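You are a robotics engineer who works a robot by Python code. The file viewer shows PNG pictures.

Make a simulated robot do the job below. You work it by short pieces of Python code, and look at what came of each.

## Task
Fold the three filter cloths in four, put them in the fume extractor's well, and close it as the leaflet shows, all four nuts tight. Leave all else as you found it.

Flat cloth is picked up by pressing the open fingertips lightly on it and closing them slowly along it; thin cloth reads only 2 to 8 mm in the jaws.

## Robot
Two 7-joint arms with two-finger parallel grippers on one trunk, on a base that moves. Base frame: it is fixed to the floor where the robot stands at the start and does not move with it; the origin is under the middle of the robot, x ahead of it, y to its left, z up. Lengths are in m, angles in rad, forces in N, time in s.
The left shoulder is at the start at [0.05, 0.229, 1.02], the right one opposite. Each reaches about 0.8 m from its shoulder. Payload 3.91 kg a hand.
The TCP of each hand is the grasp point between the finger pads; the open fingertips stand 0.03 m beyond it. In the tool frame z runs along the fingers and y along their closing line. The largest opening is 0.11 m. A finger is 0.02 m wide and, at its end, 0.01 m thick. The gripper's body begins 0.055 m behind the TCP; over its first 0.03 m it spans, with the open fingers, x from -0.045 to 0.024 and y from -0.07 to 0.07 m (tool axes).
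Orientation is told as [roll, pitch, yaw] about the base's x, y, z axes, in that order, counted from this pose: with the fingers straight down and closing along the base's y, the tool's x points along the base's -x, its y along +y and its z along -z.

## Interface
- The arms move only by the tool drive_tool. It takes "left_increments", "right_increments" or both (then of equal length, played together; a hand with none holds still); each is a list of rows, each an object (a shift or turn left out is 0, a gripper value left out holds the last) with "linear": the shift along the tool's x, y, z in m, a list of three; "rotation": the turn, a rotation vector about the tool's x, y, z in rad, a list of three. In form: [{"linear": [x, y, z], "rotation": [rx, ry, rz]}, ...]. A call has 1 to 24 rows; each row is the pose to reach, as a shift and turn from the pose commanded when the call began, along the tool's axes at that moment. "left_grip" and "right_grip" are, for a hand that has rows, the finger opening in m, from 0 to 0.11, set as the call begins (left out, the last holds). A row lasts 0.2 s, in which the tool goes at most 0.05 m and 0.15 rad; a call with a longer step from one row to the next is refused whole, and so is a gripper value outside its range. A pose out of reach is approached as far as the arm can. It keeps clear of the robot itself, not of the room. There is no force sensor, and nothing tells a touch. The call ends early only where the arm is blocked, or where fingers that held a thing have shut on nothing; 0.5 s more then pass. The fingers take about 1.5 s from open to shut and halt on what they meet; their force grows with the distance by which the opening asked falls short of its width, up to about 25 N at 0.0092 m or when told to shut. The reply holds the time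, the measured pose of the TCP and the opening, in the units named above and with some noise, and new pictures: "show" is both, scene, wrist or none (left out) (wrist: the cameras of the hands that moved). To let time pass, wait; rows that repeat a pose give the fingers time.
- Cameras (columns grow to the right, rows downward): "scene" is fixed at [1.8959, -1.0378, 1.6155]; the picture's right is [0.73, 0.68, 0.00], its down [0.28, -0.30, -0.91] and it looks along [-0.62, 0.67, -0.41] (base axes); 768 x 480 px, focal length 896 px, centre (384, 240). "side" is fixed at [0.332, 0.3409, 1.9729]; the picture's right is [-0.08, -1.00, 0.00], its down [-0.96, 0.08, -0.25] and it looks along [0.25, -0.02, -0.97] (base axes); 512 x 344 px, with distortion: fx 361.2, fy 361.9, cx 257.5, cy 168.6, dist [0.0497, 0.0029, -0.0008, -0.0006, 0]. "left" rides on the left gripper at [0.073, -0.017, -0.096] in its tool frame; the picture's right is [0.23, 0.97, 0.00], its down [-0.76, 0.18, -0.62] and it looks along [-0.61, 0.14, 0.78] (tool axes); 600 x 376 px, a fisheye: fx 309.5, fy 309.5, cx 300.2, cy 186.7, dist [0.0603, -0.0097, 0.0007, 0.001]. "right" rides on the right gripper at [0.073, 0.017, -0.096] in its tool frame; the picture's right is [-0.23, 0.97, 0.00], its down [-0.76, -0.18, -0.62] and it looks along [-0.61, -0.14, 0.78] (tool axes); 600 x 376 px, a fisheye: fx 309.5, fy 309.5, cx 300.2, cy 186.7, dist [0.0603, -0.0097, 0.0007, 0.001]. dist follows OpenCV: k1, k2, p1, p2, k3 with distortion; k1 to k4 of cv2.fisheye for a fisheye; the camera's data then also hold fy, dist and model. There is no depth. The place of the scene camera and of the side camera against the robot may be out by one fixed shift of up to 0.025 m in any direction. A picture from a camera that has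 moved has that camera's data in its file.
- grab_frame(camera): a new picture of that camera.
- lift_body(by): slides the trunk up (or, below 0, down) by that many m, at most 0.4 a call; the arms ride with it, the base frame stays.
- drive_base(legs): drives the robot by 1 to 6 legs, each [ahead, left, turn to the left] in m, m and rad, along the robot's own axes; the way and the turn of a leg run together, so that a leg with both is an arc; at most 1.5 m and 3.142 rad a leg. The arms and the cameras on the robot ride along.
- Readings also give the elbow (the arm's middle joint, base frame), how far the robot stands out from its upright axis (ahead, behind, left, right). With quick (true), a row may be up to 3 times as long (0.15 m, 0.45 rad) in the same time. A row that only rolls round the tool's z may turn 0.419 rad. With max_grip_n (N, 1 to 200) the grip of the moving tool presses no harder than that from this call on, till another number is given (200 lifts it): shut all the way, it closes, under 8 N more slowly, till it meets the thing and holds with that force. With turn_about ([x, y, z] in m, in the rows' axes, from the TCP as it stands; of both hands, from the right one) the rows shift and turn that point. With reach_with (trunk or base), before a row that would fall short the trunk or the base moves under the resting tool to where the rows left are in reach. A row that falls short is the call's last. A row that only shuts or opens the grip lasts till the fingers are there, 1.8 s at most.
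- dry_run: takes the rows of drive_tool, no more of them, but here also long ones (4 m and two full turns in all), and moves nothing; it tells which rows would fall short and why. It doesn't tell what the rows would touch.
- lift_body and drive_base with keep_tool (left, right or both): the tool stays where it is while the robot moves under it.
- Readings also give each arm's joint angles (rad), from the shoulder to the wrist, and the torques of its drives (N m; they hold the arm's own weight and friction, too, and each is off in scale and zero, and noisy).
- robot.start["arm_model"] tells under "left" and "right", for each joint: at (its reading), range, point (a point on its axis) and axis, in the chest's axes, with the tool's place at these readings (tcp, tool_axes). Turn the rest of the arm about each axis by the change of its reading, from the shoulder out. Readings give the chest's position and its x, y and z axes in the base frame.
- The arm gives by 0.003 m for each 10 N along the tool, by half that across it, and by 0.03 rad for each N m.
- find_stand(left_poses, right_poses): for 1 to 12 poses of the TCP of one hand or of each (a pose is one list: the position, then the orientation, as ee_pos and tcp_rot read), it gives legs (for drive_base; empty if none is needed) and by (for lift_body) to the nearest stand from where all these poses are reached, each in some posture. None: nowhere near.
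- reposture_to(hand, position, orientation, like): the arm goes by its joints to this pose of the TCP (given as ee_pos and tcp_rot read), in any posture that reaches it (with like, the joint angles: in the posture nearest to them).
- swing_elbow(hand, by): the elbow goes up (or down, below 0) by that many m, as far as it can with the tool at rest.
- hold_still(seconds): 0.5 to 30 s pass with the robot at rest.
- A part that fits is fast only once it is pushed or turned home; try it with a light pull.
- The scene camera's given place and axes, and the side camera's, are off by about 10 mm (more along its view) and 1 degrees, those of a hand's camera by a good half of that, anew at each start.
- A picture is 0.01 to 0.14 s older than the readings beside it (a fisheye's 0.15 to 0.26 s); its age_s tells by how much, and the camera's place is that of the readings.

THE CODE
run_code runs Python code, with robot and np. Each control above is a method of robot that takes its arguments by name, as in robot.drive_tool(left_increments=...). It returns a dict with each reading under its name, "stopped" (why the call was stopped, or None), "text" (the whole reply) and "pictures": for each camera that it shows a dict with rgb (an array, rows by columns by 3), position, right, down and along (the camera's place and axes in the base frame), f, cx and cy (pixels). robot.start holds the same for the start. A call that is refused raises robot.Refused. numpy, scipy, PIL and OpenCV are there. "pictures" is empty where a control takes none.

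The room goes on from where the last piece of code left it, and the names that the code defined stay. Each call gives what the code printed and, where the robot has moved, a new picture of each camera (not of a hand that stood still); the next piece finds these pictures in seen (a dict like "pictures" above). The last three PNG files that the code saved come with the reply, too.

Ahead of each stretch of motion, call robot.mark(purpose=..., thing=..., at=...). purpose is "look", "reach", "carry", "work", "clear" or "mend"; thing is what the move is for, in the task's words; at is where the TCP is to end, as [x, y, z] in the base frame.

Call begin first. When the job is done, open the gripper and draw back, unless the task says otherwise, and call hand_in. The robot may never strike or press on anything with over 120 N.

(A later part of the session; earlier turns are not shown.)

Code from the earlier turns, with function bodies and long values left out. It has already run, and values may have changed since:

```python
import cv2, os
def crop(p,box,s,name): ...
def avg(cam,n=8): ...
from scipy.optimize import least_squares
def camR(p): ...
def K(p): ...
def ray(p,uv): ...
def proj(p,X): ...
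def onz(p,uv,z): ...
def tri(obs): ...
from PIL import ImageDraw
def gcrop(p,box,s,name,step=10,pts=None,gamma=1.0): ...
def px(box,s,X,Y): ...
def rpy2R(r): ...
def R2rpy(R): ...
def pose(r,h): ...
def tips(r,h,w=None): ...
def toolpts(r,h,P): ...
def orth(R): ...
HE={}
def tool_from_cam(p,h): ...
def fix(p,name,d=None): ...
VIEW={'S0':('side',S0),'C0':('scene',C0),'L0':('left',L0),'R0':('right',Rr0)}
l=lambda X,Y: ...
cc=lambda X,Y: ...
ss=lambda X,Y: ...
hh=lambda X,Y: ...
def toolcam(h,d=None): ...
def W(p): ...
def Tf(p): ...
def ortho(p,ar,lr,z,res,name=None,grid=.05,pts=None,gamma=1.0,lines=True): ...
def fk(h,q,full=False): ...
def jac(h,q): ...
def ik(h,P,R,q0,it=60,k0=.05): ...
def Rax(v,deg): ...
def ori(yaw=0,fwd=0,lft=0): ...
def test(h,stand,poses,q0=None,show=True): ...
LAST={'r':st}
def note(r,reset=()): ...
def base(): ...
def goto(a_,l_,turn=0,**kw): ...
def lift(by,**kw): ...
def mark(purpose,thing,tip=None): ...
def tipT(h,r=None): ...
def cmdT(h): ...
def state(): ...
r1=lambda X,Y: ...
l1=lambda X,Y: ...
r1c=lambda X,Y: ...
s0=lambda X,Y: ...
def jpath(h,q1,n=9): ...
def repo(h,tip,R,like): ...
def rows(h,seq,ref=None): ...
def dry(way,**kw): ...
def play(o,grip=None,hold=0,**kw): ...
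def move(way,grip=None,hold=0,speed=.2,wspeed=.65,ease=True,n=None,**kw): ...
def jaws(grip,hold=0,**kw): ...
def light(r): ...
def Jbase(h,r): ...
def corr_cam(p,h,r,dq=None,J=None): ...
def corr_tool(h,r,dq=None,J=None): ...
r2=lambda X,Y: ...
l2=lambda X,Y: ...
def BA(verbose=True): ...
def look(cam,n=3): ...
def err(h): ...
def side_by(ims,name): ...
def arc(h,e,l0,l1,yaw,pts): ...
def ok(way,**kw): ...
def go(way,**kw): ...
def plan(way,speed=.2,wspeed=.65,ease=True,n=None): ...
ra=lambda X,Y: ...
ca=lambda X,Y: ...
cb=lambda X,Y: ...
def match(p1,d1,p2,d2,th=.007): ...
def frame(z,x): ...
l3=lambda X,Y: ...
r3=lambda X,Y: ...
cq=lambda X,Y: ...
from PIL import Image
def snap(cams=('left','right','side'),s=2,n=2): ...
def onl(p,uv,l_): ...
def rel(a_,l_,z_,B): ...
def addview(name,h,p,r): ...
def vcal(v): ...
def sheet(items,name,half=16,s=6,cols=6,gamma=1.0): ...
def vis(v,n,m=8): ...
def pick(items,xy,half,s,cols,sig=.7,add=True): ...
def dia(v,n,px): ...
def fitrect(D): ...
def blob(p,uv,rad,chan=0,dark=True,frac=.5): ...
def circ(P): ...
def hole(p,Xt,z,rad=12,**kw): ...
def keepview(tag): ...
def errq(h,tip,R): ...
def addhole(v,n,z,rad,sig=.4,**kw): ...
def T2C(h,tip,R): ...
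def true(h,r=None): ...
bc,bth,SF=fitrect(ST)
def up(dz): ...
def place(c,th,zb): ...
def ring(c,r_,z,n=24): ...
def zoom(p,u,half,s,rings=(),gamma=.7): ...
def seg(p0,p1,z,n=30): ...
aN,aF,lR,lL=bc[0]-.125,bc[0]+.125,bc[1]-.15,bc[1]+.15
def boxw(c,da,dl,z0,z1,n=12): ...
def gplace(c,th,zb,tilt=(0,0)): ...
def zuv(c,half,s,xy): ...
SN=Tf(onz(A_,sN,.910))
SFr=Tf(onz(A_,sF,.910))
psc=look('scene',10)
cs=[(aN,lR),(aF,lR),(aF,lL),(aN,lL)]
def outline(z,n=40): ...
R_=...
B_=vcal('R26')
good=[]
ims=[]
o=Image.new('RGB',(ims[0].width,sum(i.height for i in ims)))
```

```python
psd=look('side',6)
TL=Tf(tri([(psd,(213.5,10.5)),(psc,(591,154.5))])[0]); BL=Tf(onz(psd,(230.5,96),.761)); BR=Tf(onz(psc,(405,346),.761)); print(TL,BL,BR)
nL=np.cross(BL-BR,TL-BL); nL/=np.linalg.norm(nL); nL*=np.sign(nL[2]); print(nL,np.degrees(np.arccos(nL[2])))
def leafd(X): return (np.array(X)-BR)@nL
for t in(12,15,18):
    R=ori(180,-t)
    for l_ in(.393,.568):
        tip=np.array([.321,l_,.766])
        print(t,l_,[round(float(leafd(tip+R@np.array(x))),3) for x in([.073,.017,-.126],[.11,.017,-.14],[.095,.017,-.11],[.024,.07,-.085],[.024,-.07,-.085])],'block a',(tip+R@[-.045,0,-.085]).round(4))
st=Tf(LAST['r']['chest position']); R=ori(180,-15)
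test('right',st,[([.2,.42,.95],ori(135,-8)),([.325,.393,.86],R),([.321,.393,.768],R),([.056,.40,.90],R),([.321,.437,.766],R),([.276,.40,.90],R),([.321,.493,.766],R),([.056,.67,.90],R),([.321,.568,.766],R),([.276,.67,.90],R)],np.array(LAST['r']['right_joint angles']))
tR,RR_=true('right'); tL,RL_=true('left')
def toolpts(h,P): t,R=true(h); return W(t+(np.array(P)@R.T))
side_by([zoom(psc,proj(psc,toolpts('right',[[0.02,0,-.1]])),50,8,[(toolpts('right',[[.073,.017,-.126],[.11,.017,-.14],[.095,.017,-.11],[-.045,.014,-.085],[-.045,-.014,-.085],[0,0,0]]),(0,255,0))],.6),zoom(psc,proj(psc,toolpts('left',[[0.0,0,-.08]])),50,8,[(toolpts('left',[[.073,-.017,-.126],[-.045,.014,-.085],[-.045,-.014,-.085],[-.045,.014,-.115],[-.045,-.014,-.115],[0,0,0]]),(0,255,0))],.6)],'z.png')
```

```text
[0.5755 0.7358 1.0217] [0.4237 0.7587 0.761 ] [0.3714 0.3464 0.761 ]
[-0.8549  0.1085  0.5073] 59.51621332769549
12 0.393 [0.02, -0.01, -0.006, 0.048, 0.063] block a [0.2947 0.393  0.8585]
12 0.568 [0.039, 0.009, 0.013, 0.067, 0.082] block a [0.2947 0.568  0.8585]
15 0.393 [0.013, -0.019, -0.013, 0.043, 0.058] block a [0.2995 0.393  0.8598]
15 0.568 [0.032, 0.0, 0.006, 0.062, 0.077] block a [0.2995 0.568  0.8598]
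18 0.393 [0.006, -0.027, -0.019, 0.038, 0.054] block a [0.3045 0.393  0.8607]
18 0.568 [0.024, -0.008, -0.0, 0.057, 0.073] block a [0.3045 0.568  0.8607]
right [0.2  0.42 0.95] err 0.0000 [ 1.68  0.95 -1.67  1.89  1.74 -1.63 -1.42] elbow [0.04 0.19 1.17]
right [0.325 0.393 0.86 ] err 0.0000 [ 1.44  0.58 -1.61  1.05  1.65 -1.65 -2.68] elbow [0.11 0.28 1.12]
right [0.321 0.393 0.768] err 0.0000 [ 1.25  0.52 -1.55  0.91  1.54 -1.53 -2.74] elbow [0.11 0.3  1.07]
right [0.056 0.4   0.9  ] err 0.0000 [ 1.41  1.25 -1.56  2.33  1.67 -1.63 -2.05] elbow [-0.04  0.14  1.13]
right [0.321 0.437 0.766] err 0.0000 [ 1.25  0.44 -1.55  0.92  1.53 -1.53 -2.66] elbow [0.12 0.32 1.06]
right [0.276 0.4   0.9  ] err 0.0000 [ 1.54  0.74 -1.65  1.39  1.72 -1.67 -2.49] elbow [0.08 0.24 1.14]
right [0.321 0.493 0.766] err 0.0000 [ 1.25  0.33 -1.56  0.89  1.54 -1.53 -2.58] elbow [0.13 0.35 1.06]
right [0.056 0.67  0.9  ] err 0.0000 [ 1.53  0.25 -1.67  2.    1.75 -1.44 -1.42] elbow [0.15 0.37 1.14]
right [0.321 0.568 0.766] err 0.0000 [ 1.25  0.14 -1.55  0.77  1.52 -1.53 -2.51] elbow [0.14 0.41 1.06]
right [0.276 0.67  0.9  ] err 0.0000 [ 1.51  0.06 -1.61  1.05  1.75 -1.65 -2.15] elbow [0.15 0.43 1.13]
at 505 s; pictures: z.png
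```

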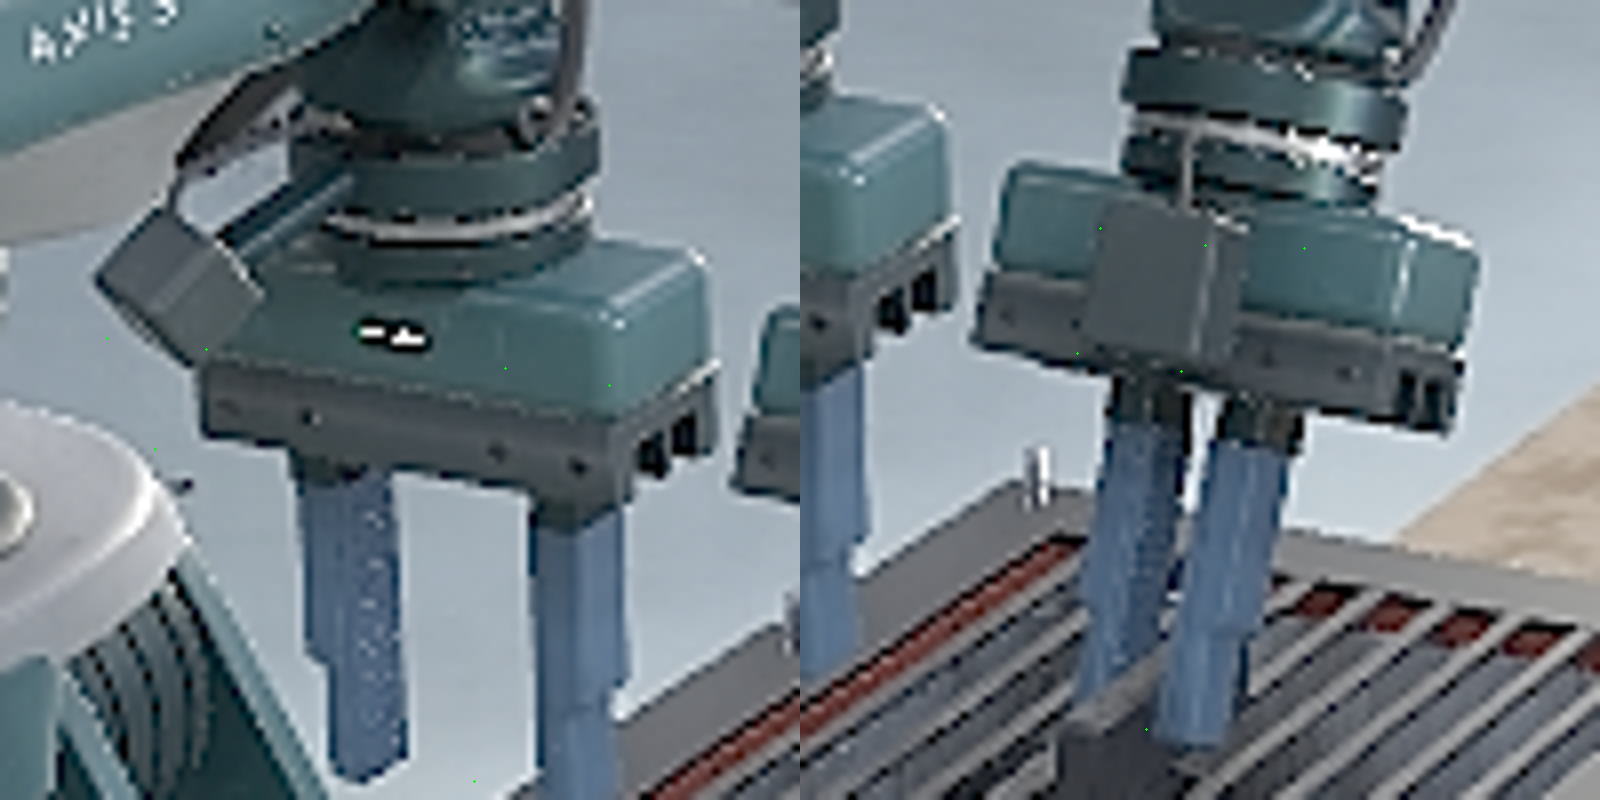

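```python
def housing(h):
    c,Rm=HE[h]; return np.array([c+[0,0,-.03]+Rm@[sx*.016,sy*.016,sz] for sx in(-1,1) for sy in(-1,1) for sz in(0.002,-.032)])
def clear(h,tip,R):
    H_=tip+housing(h)@R.T; B_=tip+np.array([[-.045,y,-z] for y in(-.015,.015) for z in(.085,.118)]+[[-.024,y,-.085] for y in(-.07,.07)])@R.T
    return round(float(leafd(H_).min()),4),round(float(B_[:,0].min()-.292),4)
WS={1:(.327,.568),2:(.3275,.493),3:(.326,.437),4:(.327,.393)}
for k in WS:
    for t,s in((2.5,.0175),(3,.017),(4,.016)):
        R=ori(180,-t); tip=np.array([WS[k][0]+s-.01,WS[k][1],.764+(.005 if k==4 else 0)]); print(k,t,s,'leaflet, box:',clear('right',tip,R),'gap',round(s*np.sin(np.radians(t))*1e3,2))
R=ori(180,-3)
for st in(Tf(LAST['r']['chest position']),np.array([-.23,.64,1.152])):
    test('right',st,[([.2,.42,.95],ori(135,-2)),([.334,.393,.86],R),([.334,.393,.768],R),([.063,.40,.93],R),([.063,.40,.90],R),([.334,.437,.766],R),([.283,.40,.90],R),([.334,.493,.766],R),([.063,.67,.90],R),([.334,.568,.766],R),([.283,.67,.90],R)],np.array(LAST['r']['right_joint angles']))
tR,RR_=true('right')
zoom(psc,proj(psc,toolpts('right',[[0.06,0,-.12]])),26,16,[(toolpts('right',housing('right')),(0,255,0))],.6).save('z.png')
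```

```text
1 2.5 0.0175 leaflet, box: (0.0276, 0.0013) gap 0.76
1 3 0.017 leaflet, box: (0.0265, 0.0015) gap 0.89
1 4 0.016 leaflet, box: (0.0243, 0.002) gap 1.12
2 2.5 0.0175 leaflet, box: (0.019, 0.0018) gap 0.76
2 3 0.017 leaflet, box: (0.0179, 0.002) gap 0.89
2 4 0.016 leaflet, box: (0.0158, 0.0025) gap 1.12
3 2.5 0.0175 leaflet, box: (0.0142, 0.0003) gap 0.76
3 3 0.017 leaflet, box: (0.0131, 0.0005) gap 0.89
3 4 0.016 leaflet, box: (0.011, 0.001) gap 1.12
4 2.5 0.0175 leaflet, box: (0.0111, 0.0013) gap 0.76
4 3 0.017 leaflet, box: (0.0101, 0.0015) gap 0.89
4 4 0.016 leaflet, box: (0.0079, 0.002) gap 1.12
right [0.2  0.42 0.95] err 0.0000 [ 1.66  1.   -1.63  1.99  1.65 -1.59 -1.37] elbow [0.03 0.18 1.17]
right [0.334 0.393 0.86 ] err 0.0000 [ 1.44  0.71 -1.59  1.29  1.53 -1.49 -2.56] elbow [0.09 0.24 1.12]
right [0.334 0.393 0.768] err 0.0000 [ 1.24  0.64 -1.55  1.16  1.42 -1.35 -2.61] elbow [0.09 0.26 1.07]
right [0.063 0.4   0.93 ] err 0.0000 [ 1.47  1.33 -1.48  2.48  1.6  -1.61 -1.99] elbow [-0.07  0.13  1.15]
right [0.063 0.4   0.9  ] err 0.0000 [ 1.36  1.33 -1.5   2.47  1.48 -1.55 -2.  ] elbow [-0.07  0.13  1.14]
right [0.334 0.437 0.766] err 0.0000 [ 1.24  0.56 -1.55  1.17  1.4  -1.36 -2.52] elbow [0.1  0.28 1.07]
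right [0.283 0.4   0.9  ] err 0.0000 [ 1.52  0.85 -1.6   1.59  1.57 -1.54 -2.4 ] elbow [0.06 0.21 1.14]
right [0.334 0.493 0.766] err 0.0000 [ 1.25  0.44 -1.58  1.14  1.4  -1.36 -2.43] elbow [0.12 0.32 1.06]
right [0.063 0.67  0.9  ] err 0.0000 [ 1.61  0.22 -1.72  2.11  1.58 -1.41 -1.26] elbow [0.15 0.38 1.16]
right [0.334 0.568 0.766] err 0.0000 [ 1.26  0.26 -1.6   1.04  1.4  -1.37 -2.34] elbow [0.13 0.37 1.06]
right [0.283 0.67  0.9  ] err 0.0000 [ 1.54  0.14 -1.63  1.28  1.6  -1.52 -2.01] elbow [0.15 0.41 1.14]
right [0.2  0.42 0.95] err 0.0000 [ 1.68  0.9  -1.64  1.9   1.66 -1.58 -1.37] elbow [0.03 0.18 1.17]
right [0.334 0.393 0.86 ] err 0.0000 [ 1.44  0.61 -1.58  1.17  1.53 -1.49 -2.58] elbow [0.08 0.25 1.12]
right [0.334 0.393 0.768] err 0.0000 [ 1.25  0.54 -1.54  1.03  1.43 -1.36 -2.64] elbow [0.08 0.27 1.07]
right [0.063 0.4   0.93 ] err 0.0000 [ 1.54  1.21 -1.55  2.41  1.61 -1.59 -1.94] elbow [-0.05  0.13  1.15]
right [0.063 0.4   0.9  ] err 0.0000 [ 1.45  1.21 -1.58  2.41  1.5  -1.54 -1.94] elbow [-0.05  0.13  1.14]
right [0.334 0.437 0.766] err 0.0000 [ 1.25  0.45 -1.55  1.02  1.42 -1.37 -2.56] elbow [0.09 0.29 1.06]
right [0.283 0.4   0.9  ] err 0.0000 [ 1.53  0.75 -1.61  1.49  1.58 -1.54 -2.41] elbow [0.06 0.21 1.14]
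right [0.334 0.493 0.766] err 0.0000 [ 1.26  0.33 -1.56  0.98  1.41 -1.37 -2.48] elbow [0.11 0.33 1.06]
right [0.063 0.67  0.9  ] err 0.0000 [ 1.61  0.17 -1.71  1.99  1.6  -1.42 -1.33] elbow [0.13 0.38 1.16]
right [0.334 0.568 0.766] err 0.0000 [ 1.26  0.14 -1.56  0.84  1.4  -1.38 -2.42] elbow [0.12 0.39 1.06]
right [0.283 0.67  0.9  ] err 0.0000 [ 1.52  0.04 -1.6   1.1   1.59 -1.54 -2.09] elbow [0.13 0.42 1.14]
at 505 s; pictures: z.png
```

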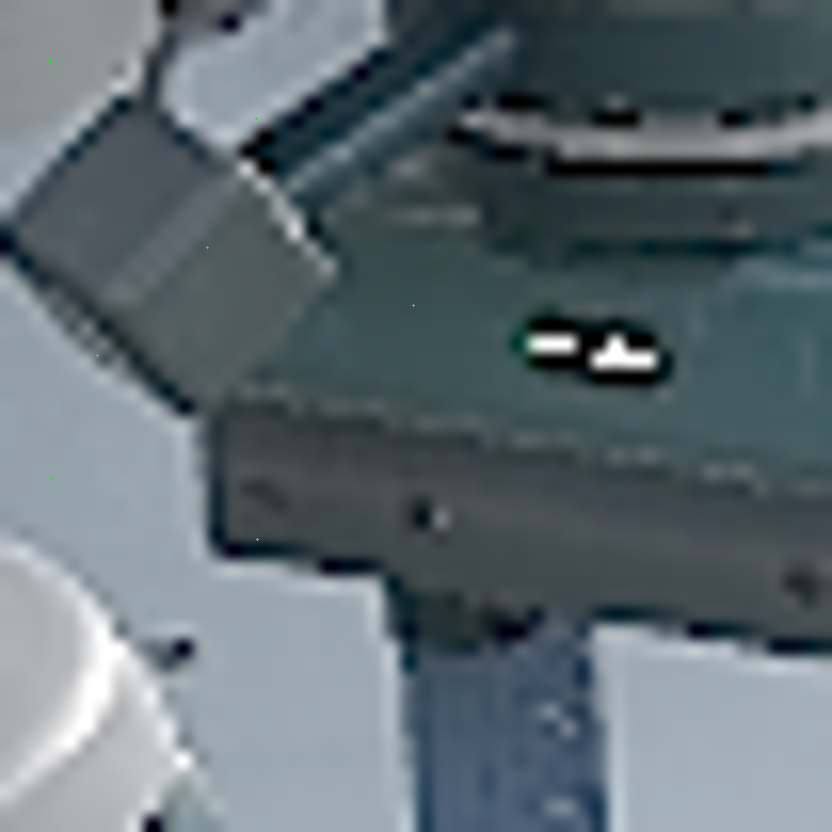

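```python
mark('clear','grille handle',[.20,.93,.96])
tL,RL_=tipT('left'); RLc_=cmdT('left')[1]
r=go({'left':[(tL+[0,0,-.001],RLc_)]},grip=.034,hold=1)
keepview(27)
r=go({'left':[(tL-RLc_[:,2]*.045,RLc_),(np.array([.18,.68,.975]),ori(-80,0,-18)),(np.array([.20,.93,.96]),ori(-45))]},speed=[.15,.25,.25])
keepview(28)
RW=ori(180,-3)
print('NR reach',ok({'right':[T2C('right',np.array([.063,.40,.93]),RW),T2C('right',np.array([.063,.40,.895]),RW)]}))
side_by([zoom(vcal(v),(68,118),24,10,[(outline(.892,120),(0,255,255))],.6) for v in('R26','R27','R28')],'z3.png')
mark('reach','washer',[.334,.393,.768])
r=go({'right':[(np.array([.25,.405,.95]),ori(150,-2)),T2C('right',np.array([.335,.393,.90]),RW),T2C('right',np.array([.3385,.393,.815]),RW)]},grip=.036,speed=[.2,.2,.13]); state()
keepview(29)
ps=snap(['right'],n=3)
```

```text
NR reach True
t 512.4 chest [-0.208   0.6599  1.1539]
left tip [0.1999 0.9301 0.9599] cmd [0.2  0.93 0.96] z [ 0.  0. -1.] x [-0.707  0.707  0.   ] w 0.0336 q [1.967, 1.065, -1.96, 2.007, 1.726, -1.457, 0.11] tau [7.89, -3.95, 4.37, -0.75, 0.0, -0.05, -0.02]
right tip [0.3329 0.3912 0.811 ] cmd [0.3331 0.3911 0.8108] z [-0.072 -0.012 -0.997] x [ 0.997  0.003 -0.072] w 0.0357 q [1.311, 0.67, -1.534, 1.222, 1.45, -1.45, -2.588] tau [15.29, 1.91, 5.73, 1.45, 0.01, -0.04, 0.02]
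at 512 s; pictures: scene, right, left, side, z3.png, right.png
```

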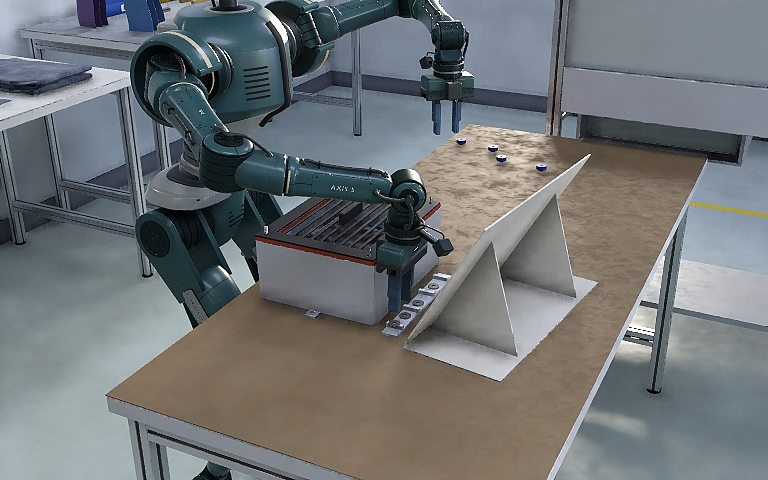

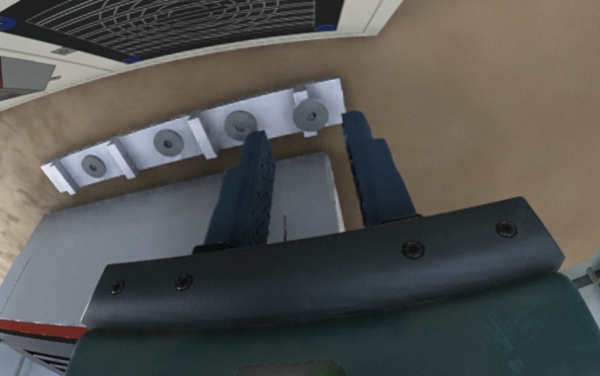

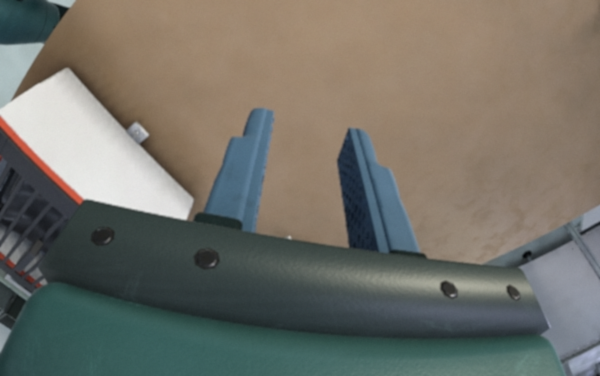

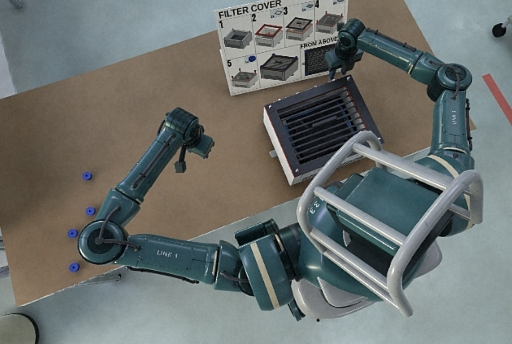

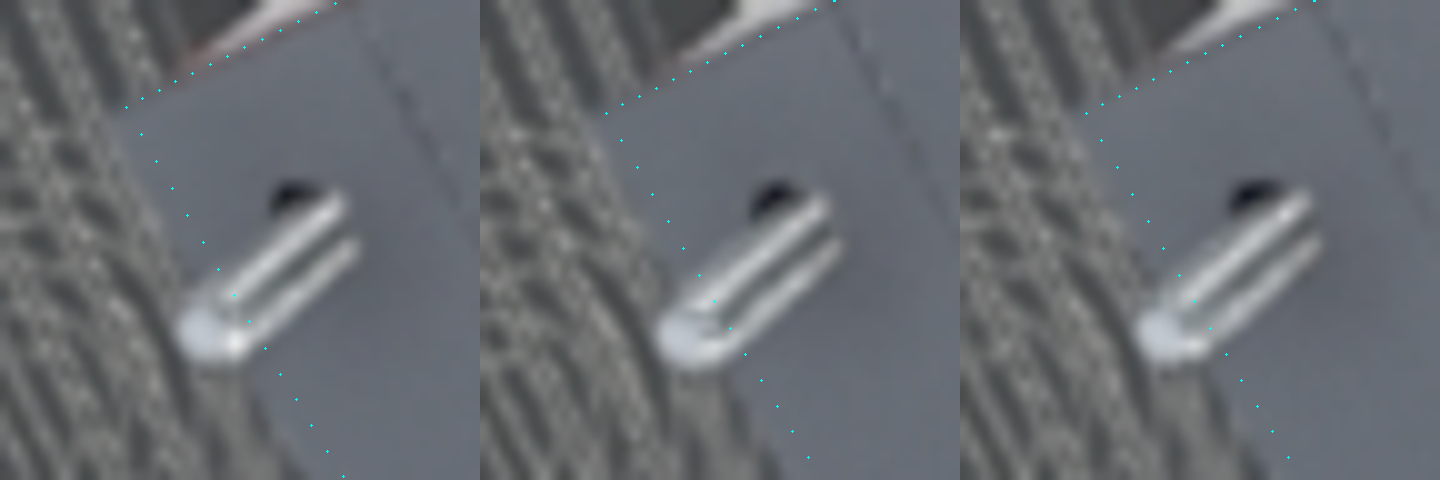

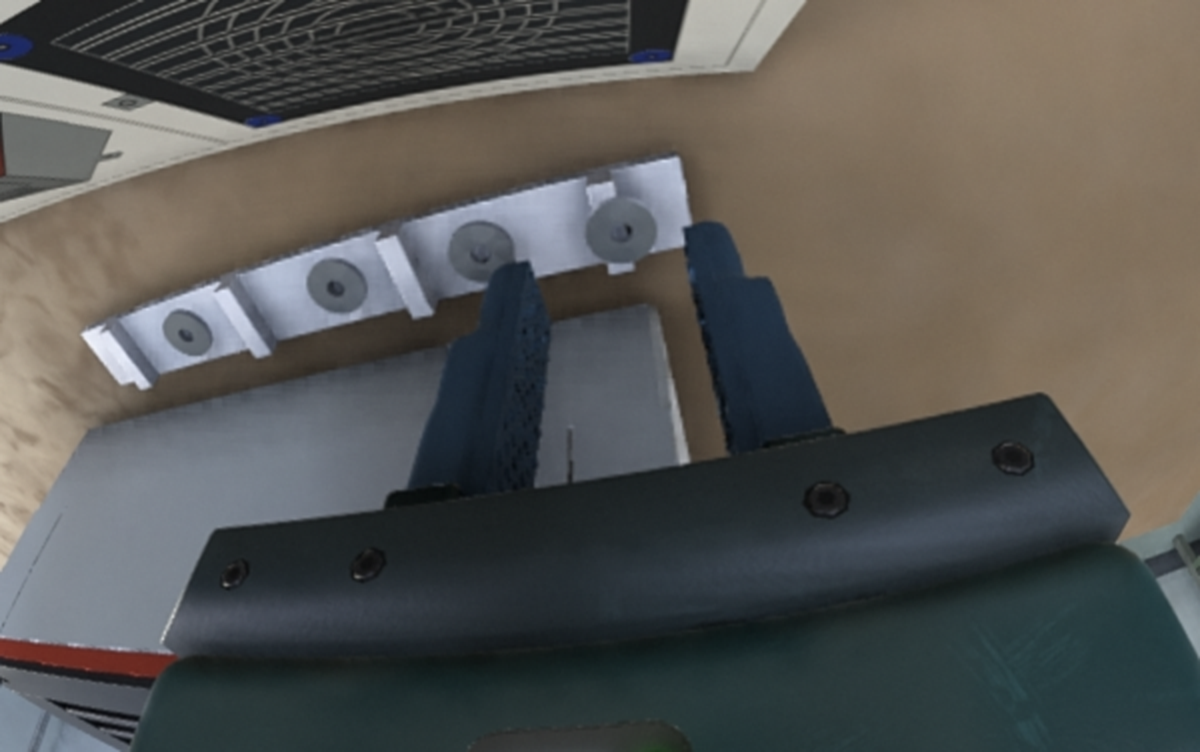

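```python
p=vcal('R29')
ortho(p,(.285,.36),(.36,.62),.765,.00018,'b.png',grid=.01,gamma=.9,lines=False)
def fitcircle(p,c0,z,r0,nr=48,w=.0022,sign=0,skip=None,show=False):
    """edge-based circle fit on the plane z; returns centre, radius, rms, n"""
    g=cv2.GaussianBlur(p['rgb'].astype(np.float32),(0,0),.5); c=np.array(c0[:2],float)
    for it in range(3):
        P=[]
        for a_ in np.linspace(0,2*np.pi,nr,endpoint=False):
            if skip is not None and skip(a_): continue
            rr=np.linspace(r0-w,r0+w,45); X=np.c_[c[0]+rr*np.cos(a_),c[1]+rr*np.sin(a_),np.full(45,z)]; u=proj(p,W(X)).astype(np.float32)
            v=cv2.remap(g,u[:,0][None],u[:,1][None],cv2.INTER_CUBIC)[0]; d=np.gradient(cv2.GaussianBlur(v,(0,0),1.5),axis=0)
            s_=np.linalg.norm(d,axis=1) if sign==0 else sign*d.mean(1)
            i=np.argmax(s_[2:-2])+2; P.append(np.r_[X[i,:2],s_[i]])
        P=np.array(P); P=P[P[:,2]>.3*np.median(P[:,2])]
        s=least_squares(lambda x:np.linalg.norm(P[:,:2]-x[:2],axis=1)-x[2],np.r_[c,r0],loss='cauchy',f_scale=.00015); c=s.x[:2]
    return c,s.x[2],np.median(np.abs(s.fun)),len(P)
for k,z in((4,.771),(3,.765),(2,.765),(1,.765)):
    print(k,fitcircle(p,WS[k],z,.011,w=.003))
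for v in('L4','L5'):
    for k,z in((4,.771),(3,.765),(2,.765)):
        if (v,k)!=('L4',4): print(v,k,fitcircle(vcal(v),WS[k],z,.011,w=.003))
side_by([zoom(p,proj(p,W([*WS[k],.768])),26,10,[],.8) for k in(2,3,4)],'z.png')
```

```text
4 (array([0.326 , 0.3911]), np.float64(0.011154302358614754), np.float64(0.00011212572127454728), 46)
3 (array([0.3274, 0.4375]), np.float64(0.011774224466208112), np.float64(0.00025086052543840925), 48)
2 (array([0.3291, 0.4927]), np.float64(0.011637456762043877), np.float64(0.00027144530210587454), 48)
1 (array([0.3285, 0.5684]), np.float64(0.012134411223225193), np.float64(0.00046738893496164197), 48)
L4 3 (array([0.327 , 0.4377]), np.float64(0.012016224022463513), np.float64(0.00037156716693427516), 48)
L4 2 (array([0.3287, 0.4915]), np.float64(0.011075722598829886), np.float64(0.0002060668135812297), 48)
L5 4 (array([0.3227, 0.3915]), np.float64(0.010987234878541537), np.float64(0.0011602230952623112), 46)
L5 3 (array([0.3281, 0.4351]), np.float64(0.010896038060350496), np.float64(0.00046633403764756096), 45)
L5 2 (array([0.3298, 0.4907]), np.float64(0.010927232573267122), np.float64(0.00022127942889770946), 48)
at 512 s; pictures: b.png, z.png
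```

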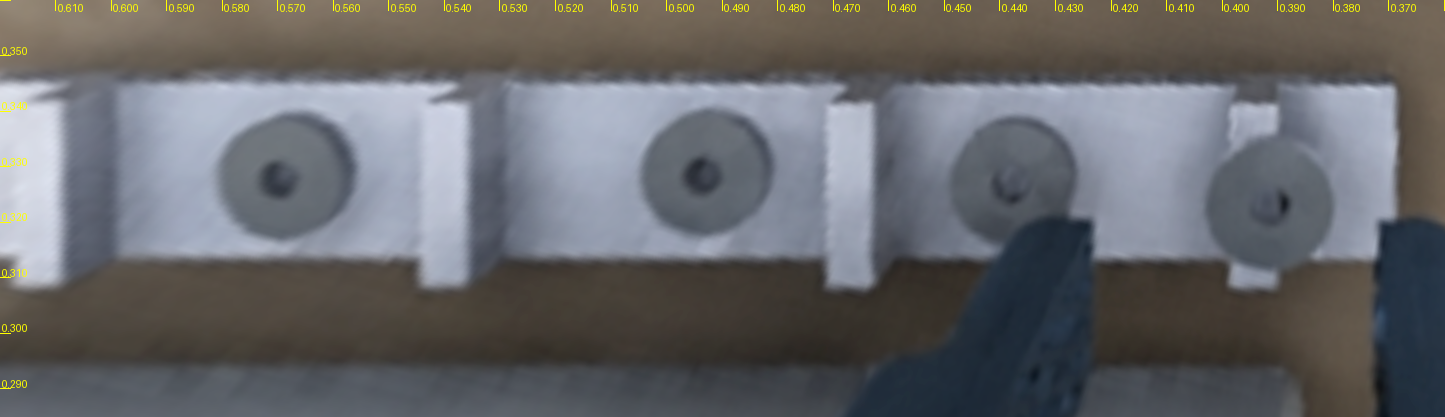

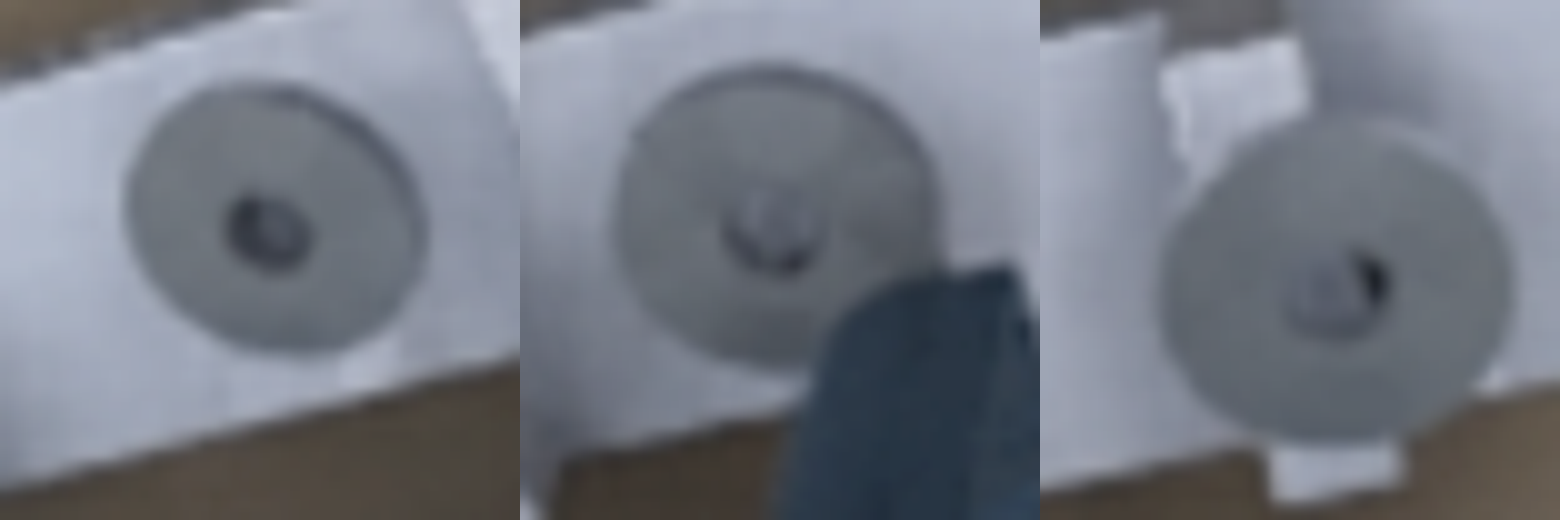

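```python
WS={1:(.3280,.5692),2:(.3288,.4930),3:(.3274,.4376),4:(.3280,.3906)}
tw4=np.array([.3342,.3906,.7692])
r=go({'right':[T2C('right',tw4+[.002,0,.02],RW),T2C('right',tw4,RW)]},speed=.06,grip=.033); print(true('right'),tipT('right')[0]-cmdT('right')[0])
keepview(30); p=vcal('R30')
print(fitcircle(p,WS[4],.7735,.011,w=.002))
zoom(p,(300,120),70,7,[(ring(WS[4],.011,.7735),(0,255,0))],.8).save('z.png')
```

```text
(array([0.3348, 0.3901, 0.7694]), array([[ 0.9986, -0.0018, -0.0529],
       [-0.0019, -1.    , -0.0022],
       [-0.0529,  0.0023, -0.9986]])) [ 0.0006 -0.0005  0.0003]
(array([0.3295, 0.39  ]), np.float64(0.01148090844513273), np.float64(0.00025760441245336295), 45)
at 514 s; pictures: scene, right, side, z.png
```

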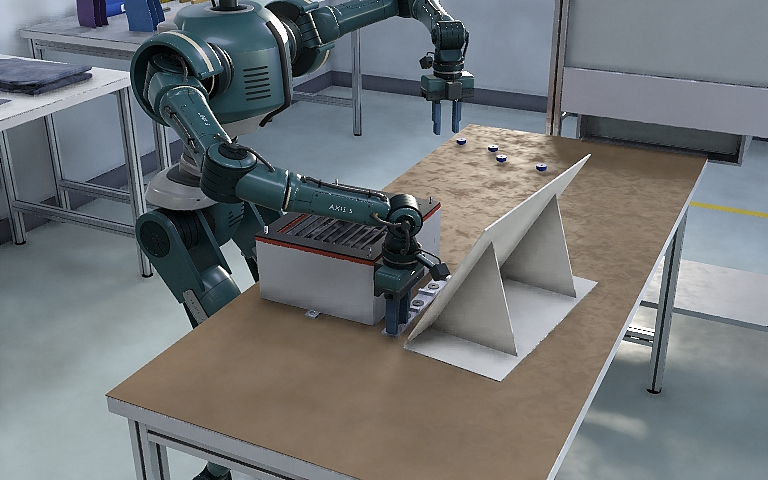

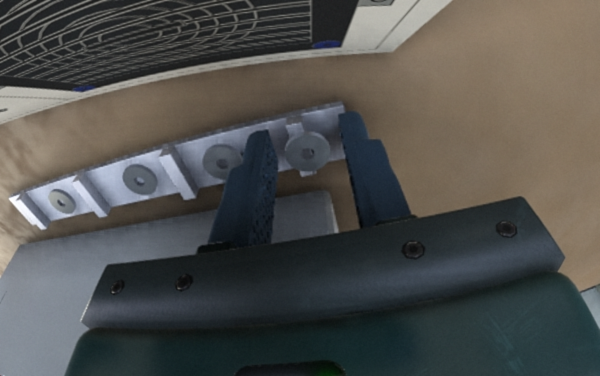

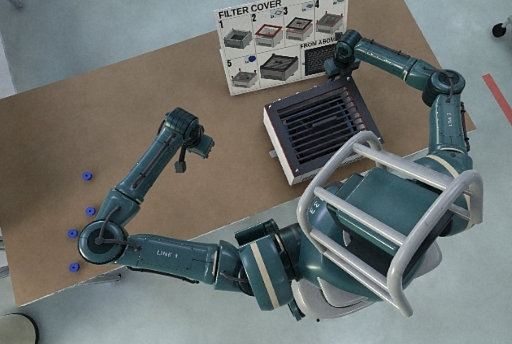

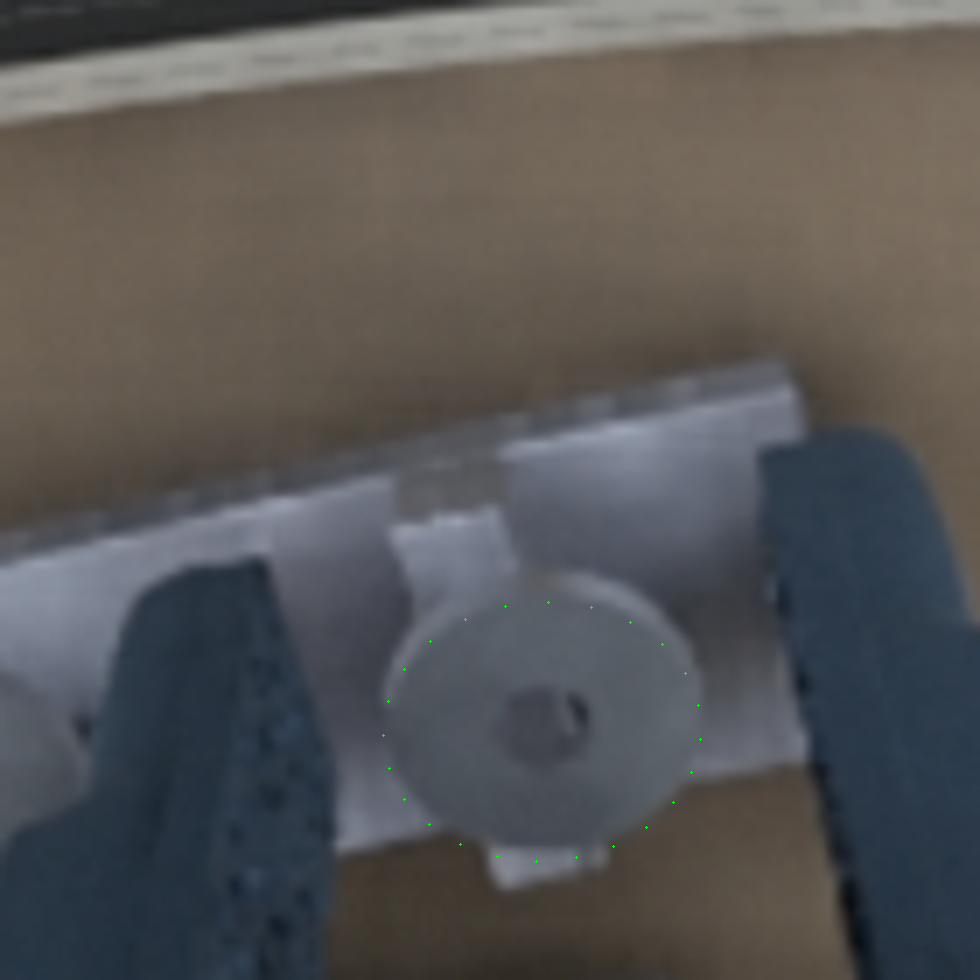

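```python
jaws({'right':.0},max_grip_n=10); print(LAST['r']['right_gripper_width'],tipT('right')[0]-cmdT('right')[0])
keepview(31); p31=vcal('R31'); t31,R31=true('right')
mark('carry','washer onto the far right stud',[.282,.400,.895])
woff=np.array([.3288,.3902,.7725])-t31
def wpose(k,zw,d=(0,0)): return T2C('right',np.r_[SF[k]+d,zw]-woff,RW)
r=go({'right':[T2C('right',tw4+[.003,0,.03],RW),T2C('right',np.array([.336,.393,.86]),RW),T2C('right',np.array([.322,.398,.922]),RW),wpose('FR',.924,(.008,0))]},speed=[.08,.16,.16,.1]); state()
keepview(32); p=vcal('R32')
side_by([zoom(p31,(305,150),45,7,[],.8),zoom(p,(305,135),45,7,[(ring(SF['FR'],.002,.910),(0,255,0))],.8)],'z.png')
```

```text
0.0213 [0.0002 0.0001 0.0003]
t 517.2 chest [-0.208   0.6599  1.1538]
left tip [0.1999 0.9301 0.9599] cmd [0.2  0.93 0.96] z [ 0.  0. -1.] x [-0.707  0.707  0.   ] w 0.0336 q [1.967, 1.063, -1.96, 2.007, 1.726, -1.457, 0.11] tau [7.57, -3.26, 4.16, -0.63, -0.04, -0.04, -0.03]
right tip [0.2852 0.3983 0.9172] cmd [0.2857 0.3989 0.9166] z [-0.072 -0.014 -0.997] x [ 0.997  0.002 -0.072] w 0.0213 q [1.471, 0.831, -1.482, 1.569, 1.541, -1.648, -2.407] tau [13.13, 0.2, 6.35, 0.49, 0.12, -0.13, -0.06]
at 517 s; pictures: scene, right, side, z.png
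```

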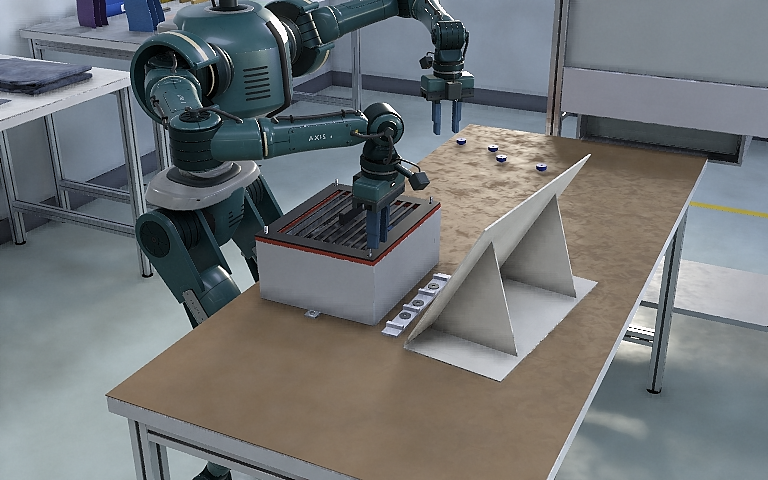

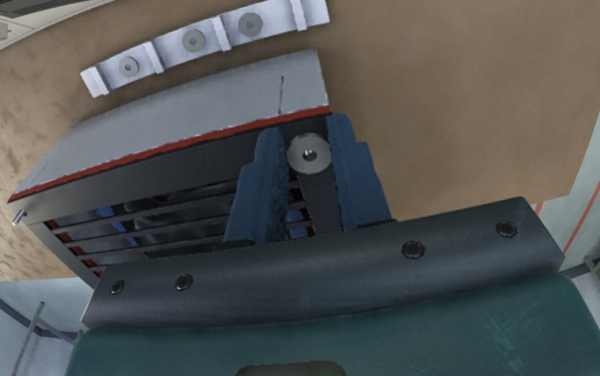

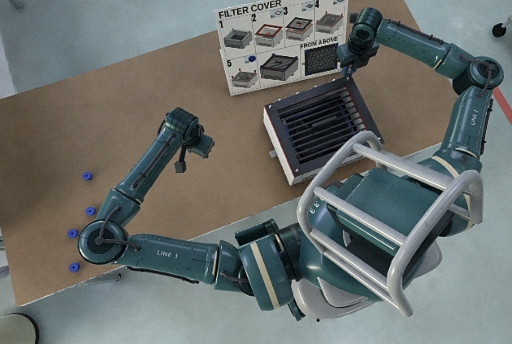

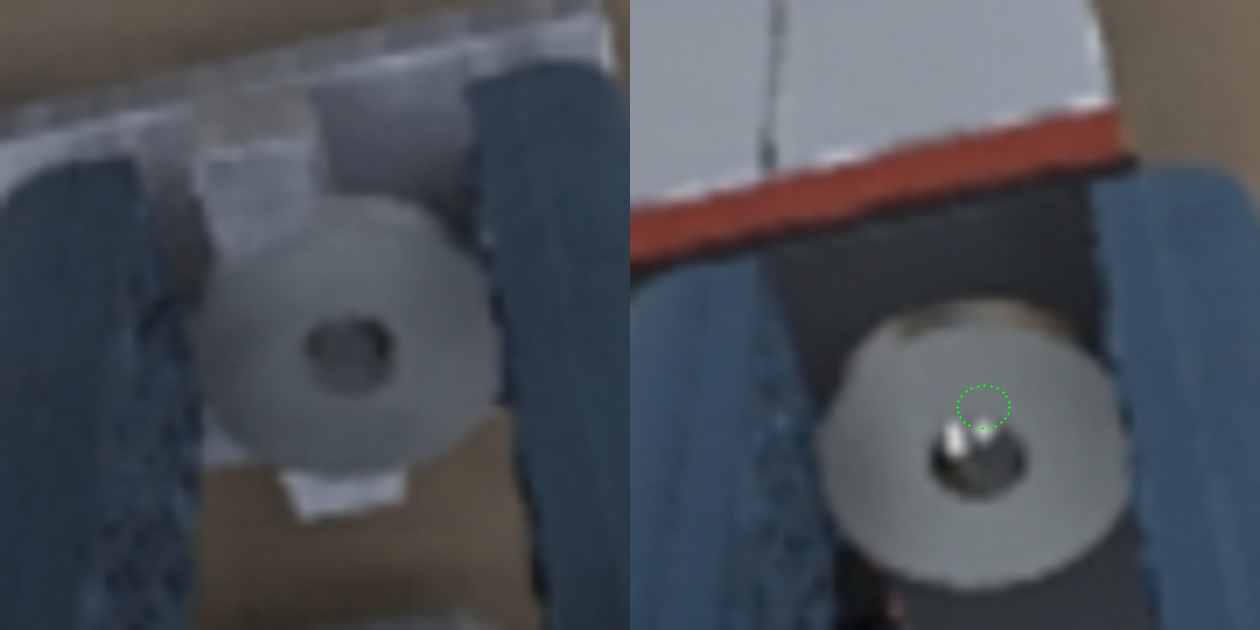

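```python
def heldwasher(p,uv,dz):
    t,R=true('right'); X=Tf(onz(p,uv,t[2]+dz)); return X-t
woff=heldwasher(p,(309.4,155.5),.0041); print(woff)   # centre of the top face, from the tip
r=go({'right':[wpose('FR',.9145)]},speed=.03); t,R=true('right'); print(t+woff,SF['FR'],tipT('right')[0]-cmdT('right')[0])
keepview(33); p=vcal('R33')
def wz(p,k,name='z.png'):
    t,R=true('right'); c=t+woff
    side_by([zoom(p,proj(p,W(c)),16,18,[(ring(SF[k],.002,.910),(0,255,0)),(ring(c,.0033,c[2]),(0,255,255))],.7),zoom(p,proj(p,W(c)),16,18,[],.7)],name)
wz(p,'FR')
```

```text
[-0.0073 -0.0003  0.0041]
[0.2762 0.4001 0.9151] [0.2766 0.4004] [-0.0004 -0.0003  0.0007]
at 518 s; pictures: scene, right, side, z.png
```

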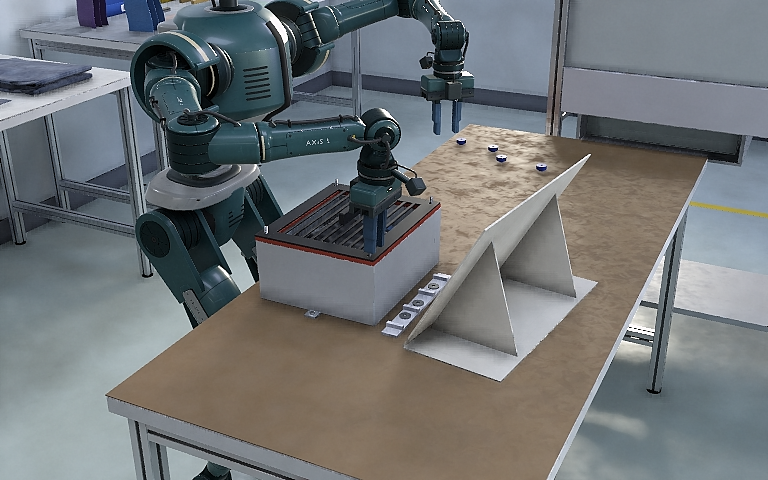

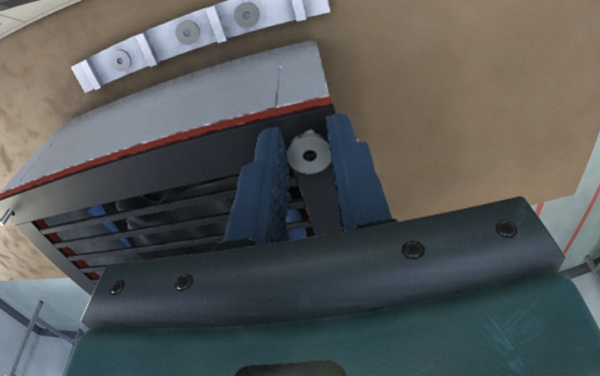

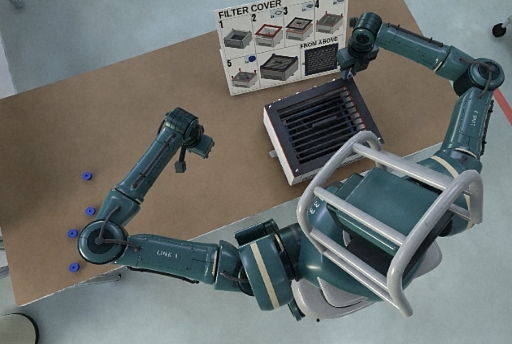

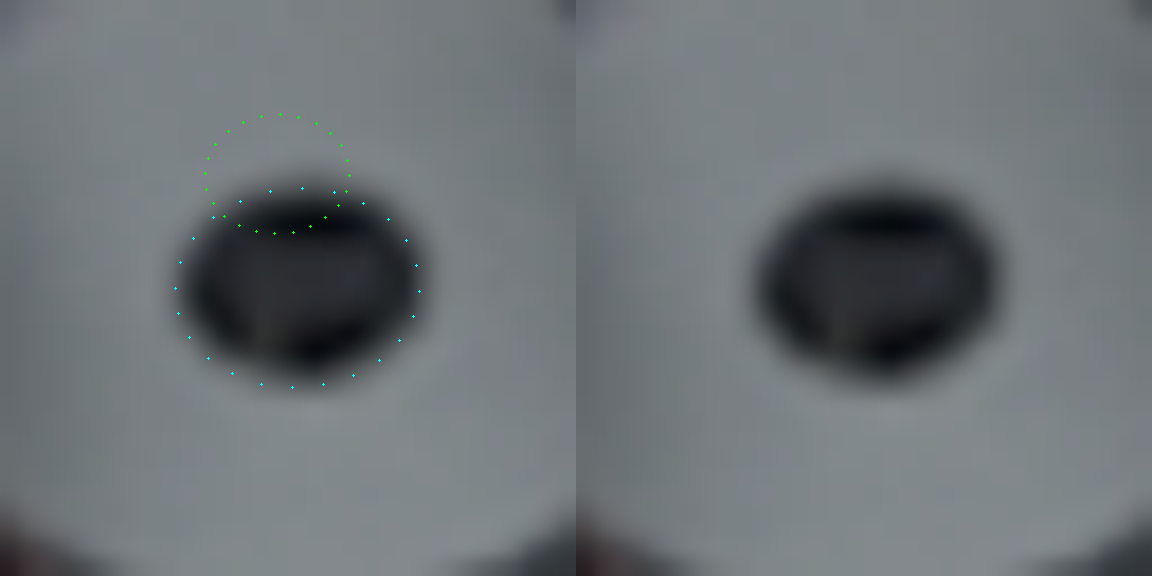

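```python
r=go({'right':[wpose('FR',.907,(.0002,-.0002)),wpose('FR',.8992,(.0002,-.0002))]},speed=[.012,.025]); t,R=true('right'); print(t+woff,tipT('right')[0]-cmdT('right')[0],LAST['r']['right_gripper_width'])
keepview(34); p=vcal('R34')
zoom(p,(305,150),45,9,[(ring(SF['FR'],.002,.910),(0,255,0))],.8).save('z.png')
```

```text
[0.2763 0.4004 0.9031] [-0.0005  0.0002  0.004 ] 0.021
at 520 s; pictures: scene, right, side, z.png
```

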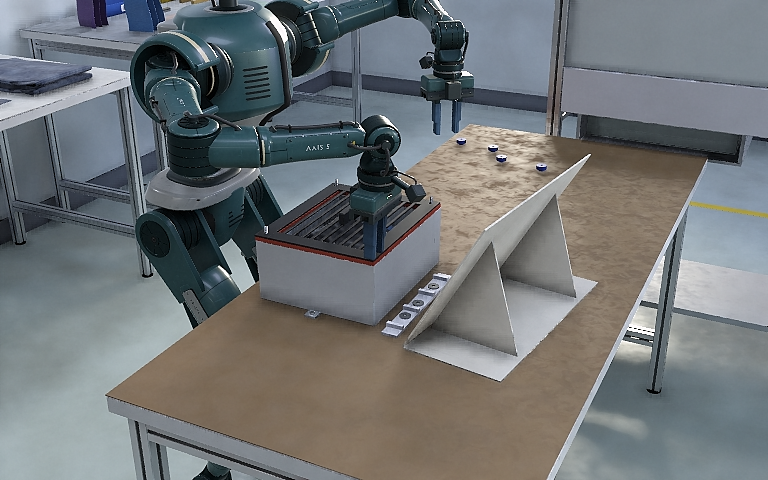

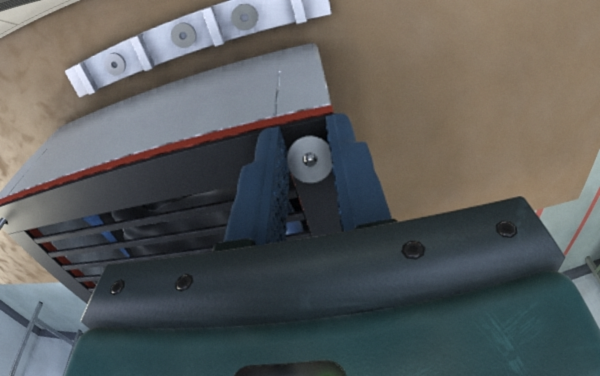

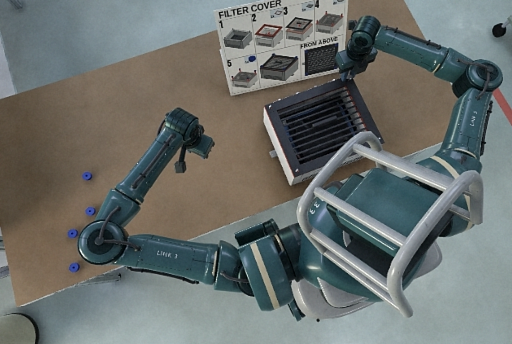

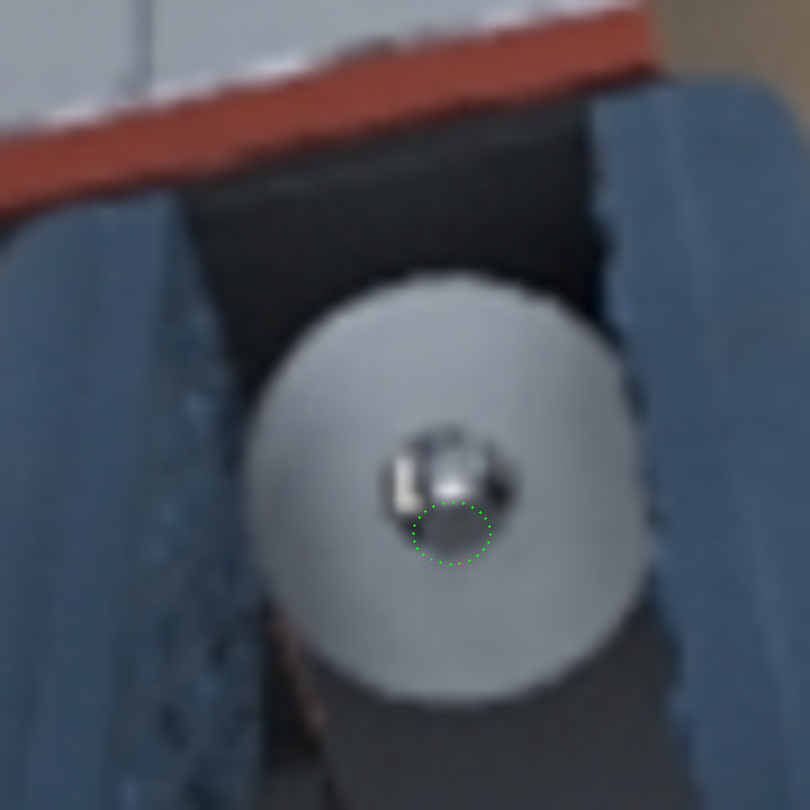

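```python
mark('clear','washer',[.283,.40,.925])
r=go({'right':[wpose('FR',.9015,(.0002,-.0002))]},grip=.033,hold=1); t,R=true('right'); print(t,tipT('right')[0]-cmdT('right')[0],LAST['r']['right_gripper_width'])
keepview(35); p=vcal('R35')
zoom(p,(305,150),45,9,[(ring(SF['FR'],.002,.910),(0,255,0)),(ring(SF['FR'],.011,.8955),(0,255,255))],.8).save('z.png')
```

```text
[0.2837 0.4003 0.8971] [-0.0004 -0.0002 -0.0002] 0.033
at 521 s; pictures: scene, right, side, z.png
```

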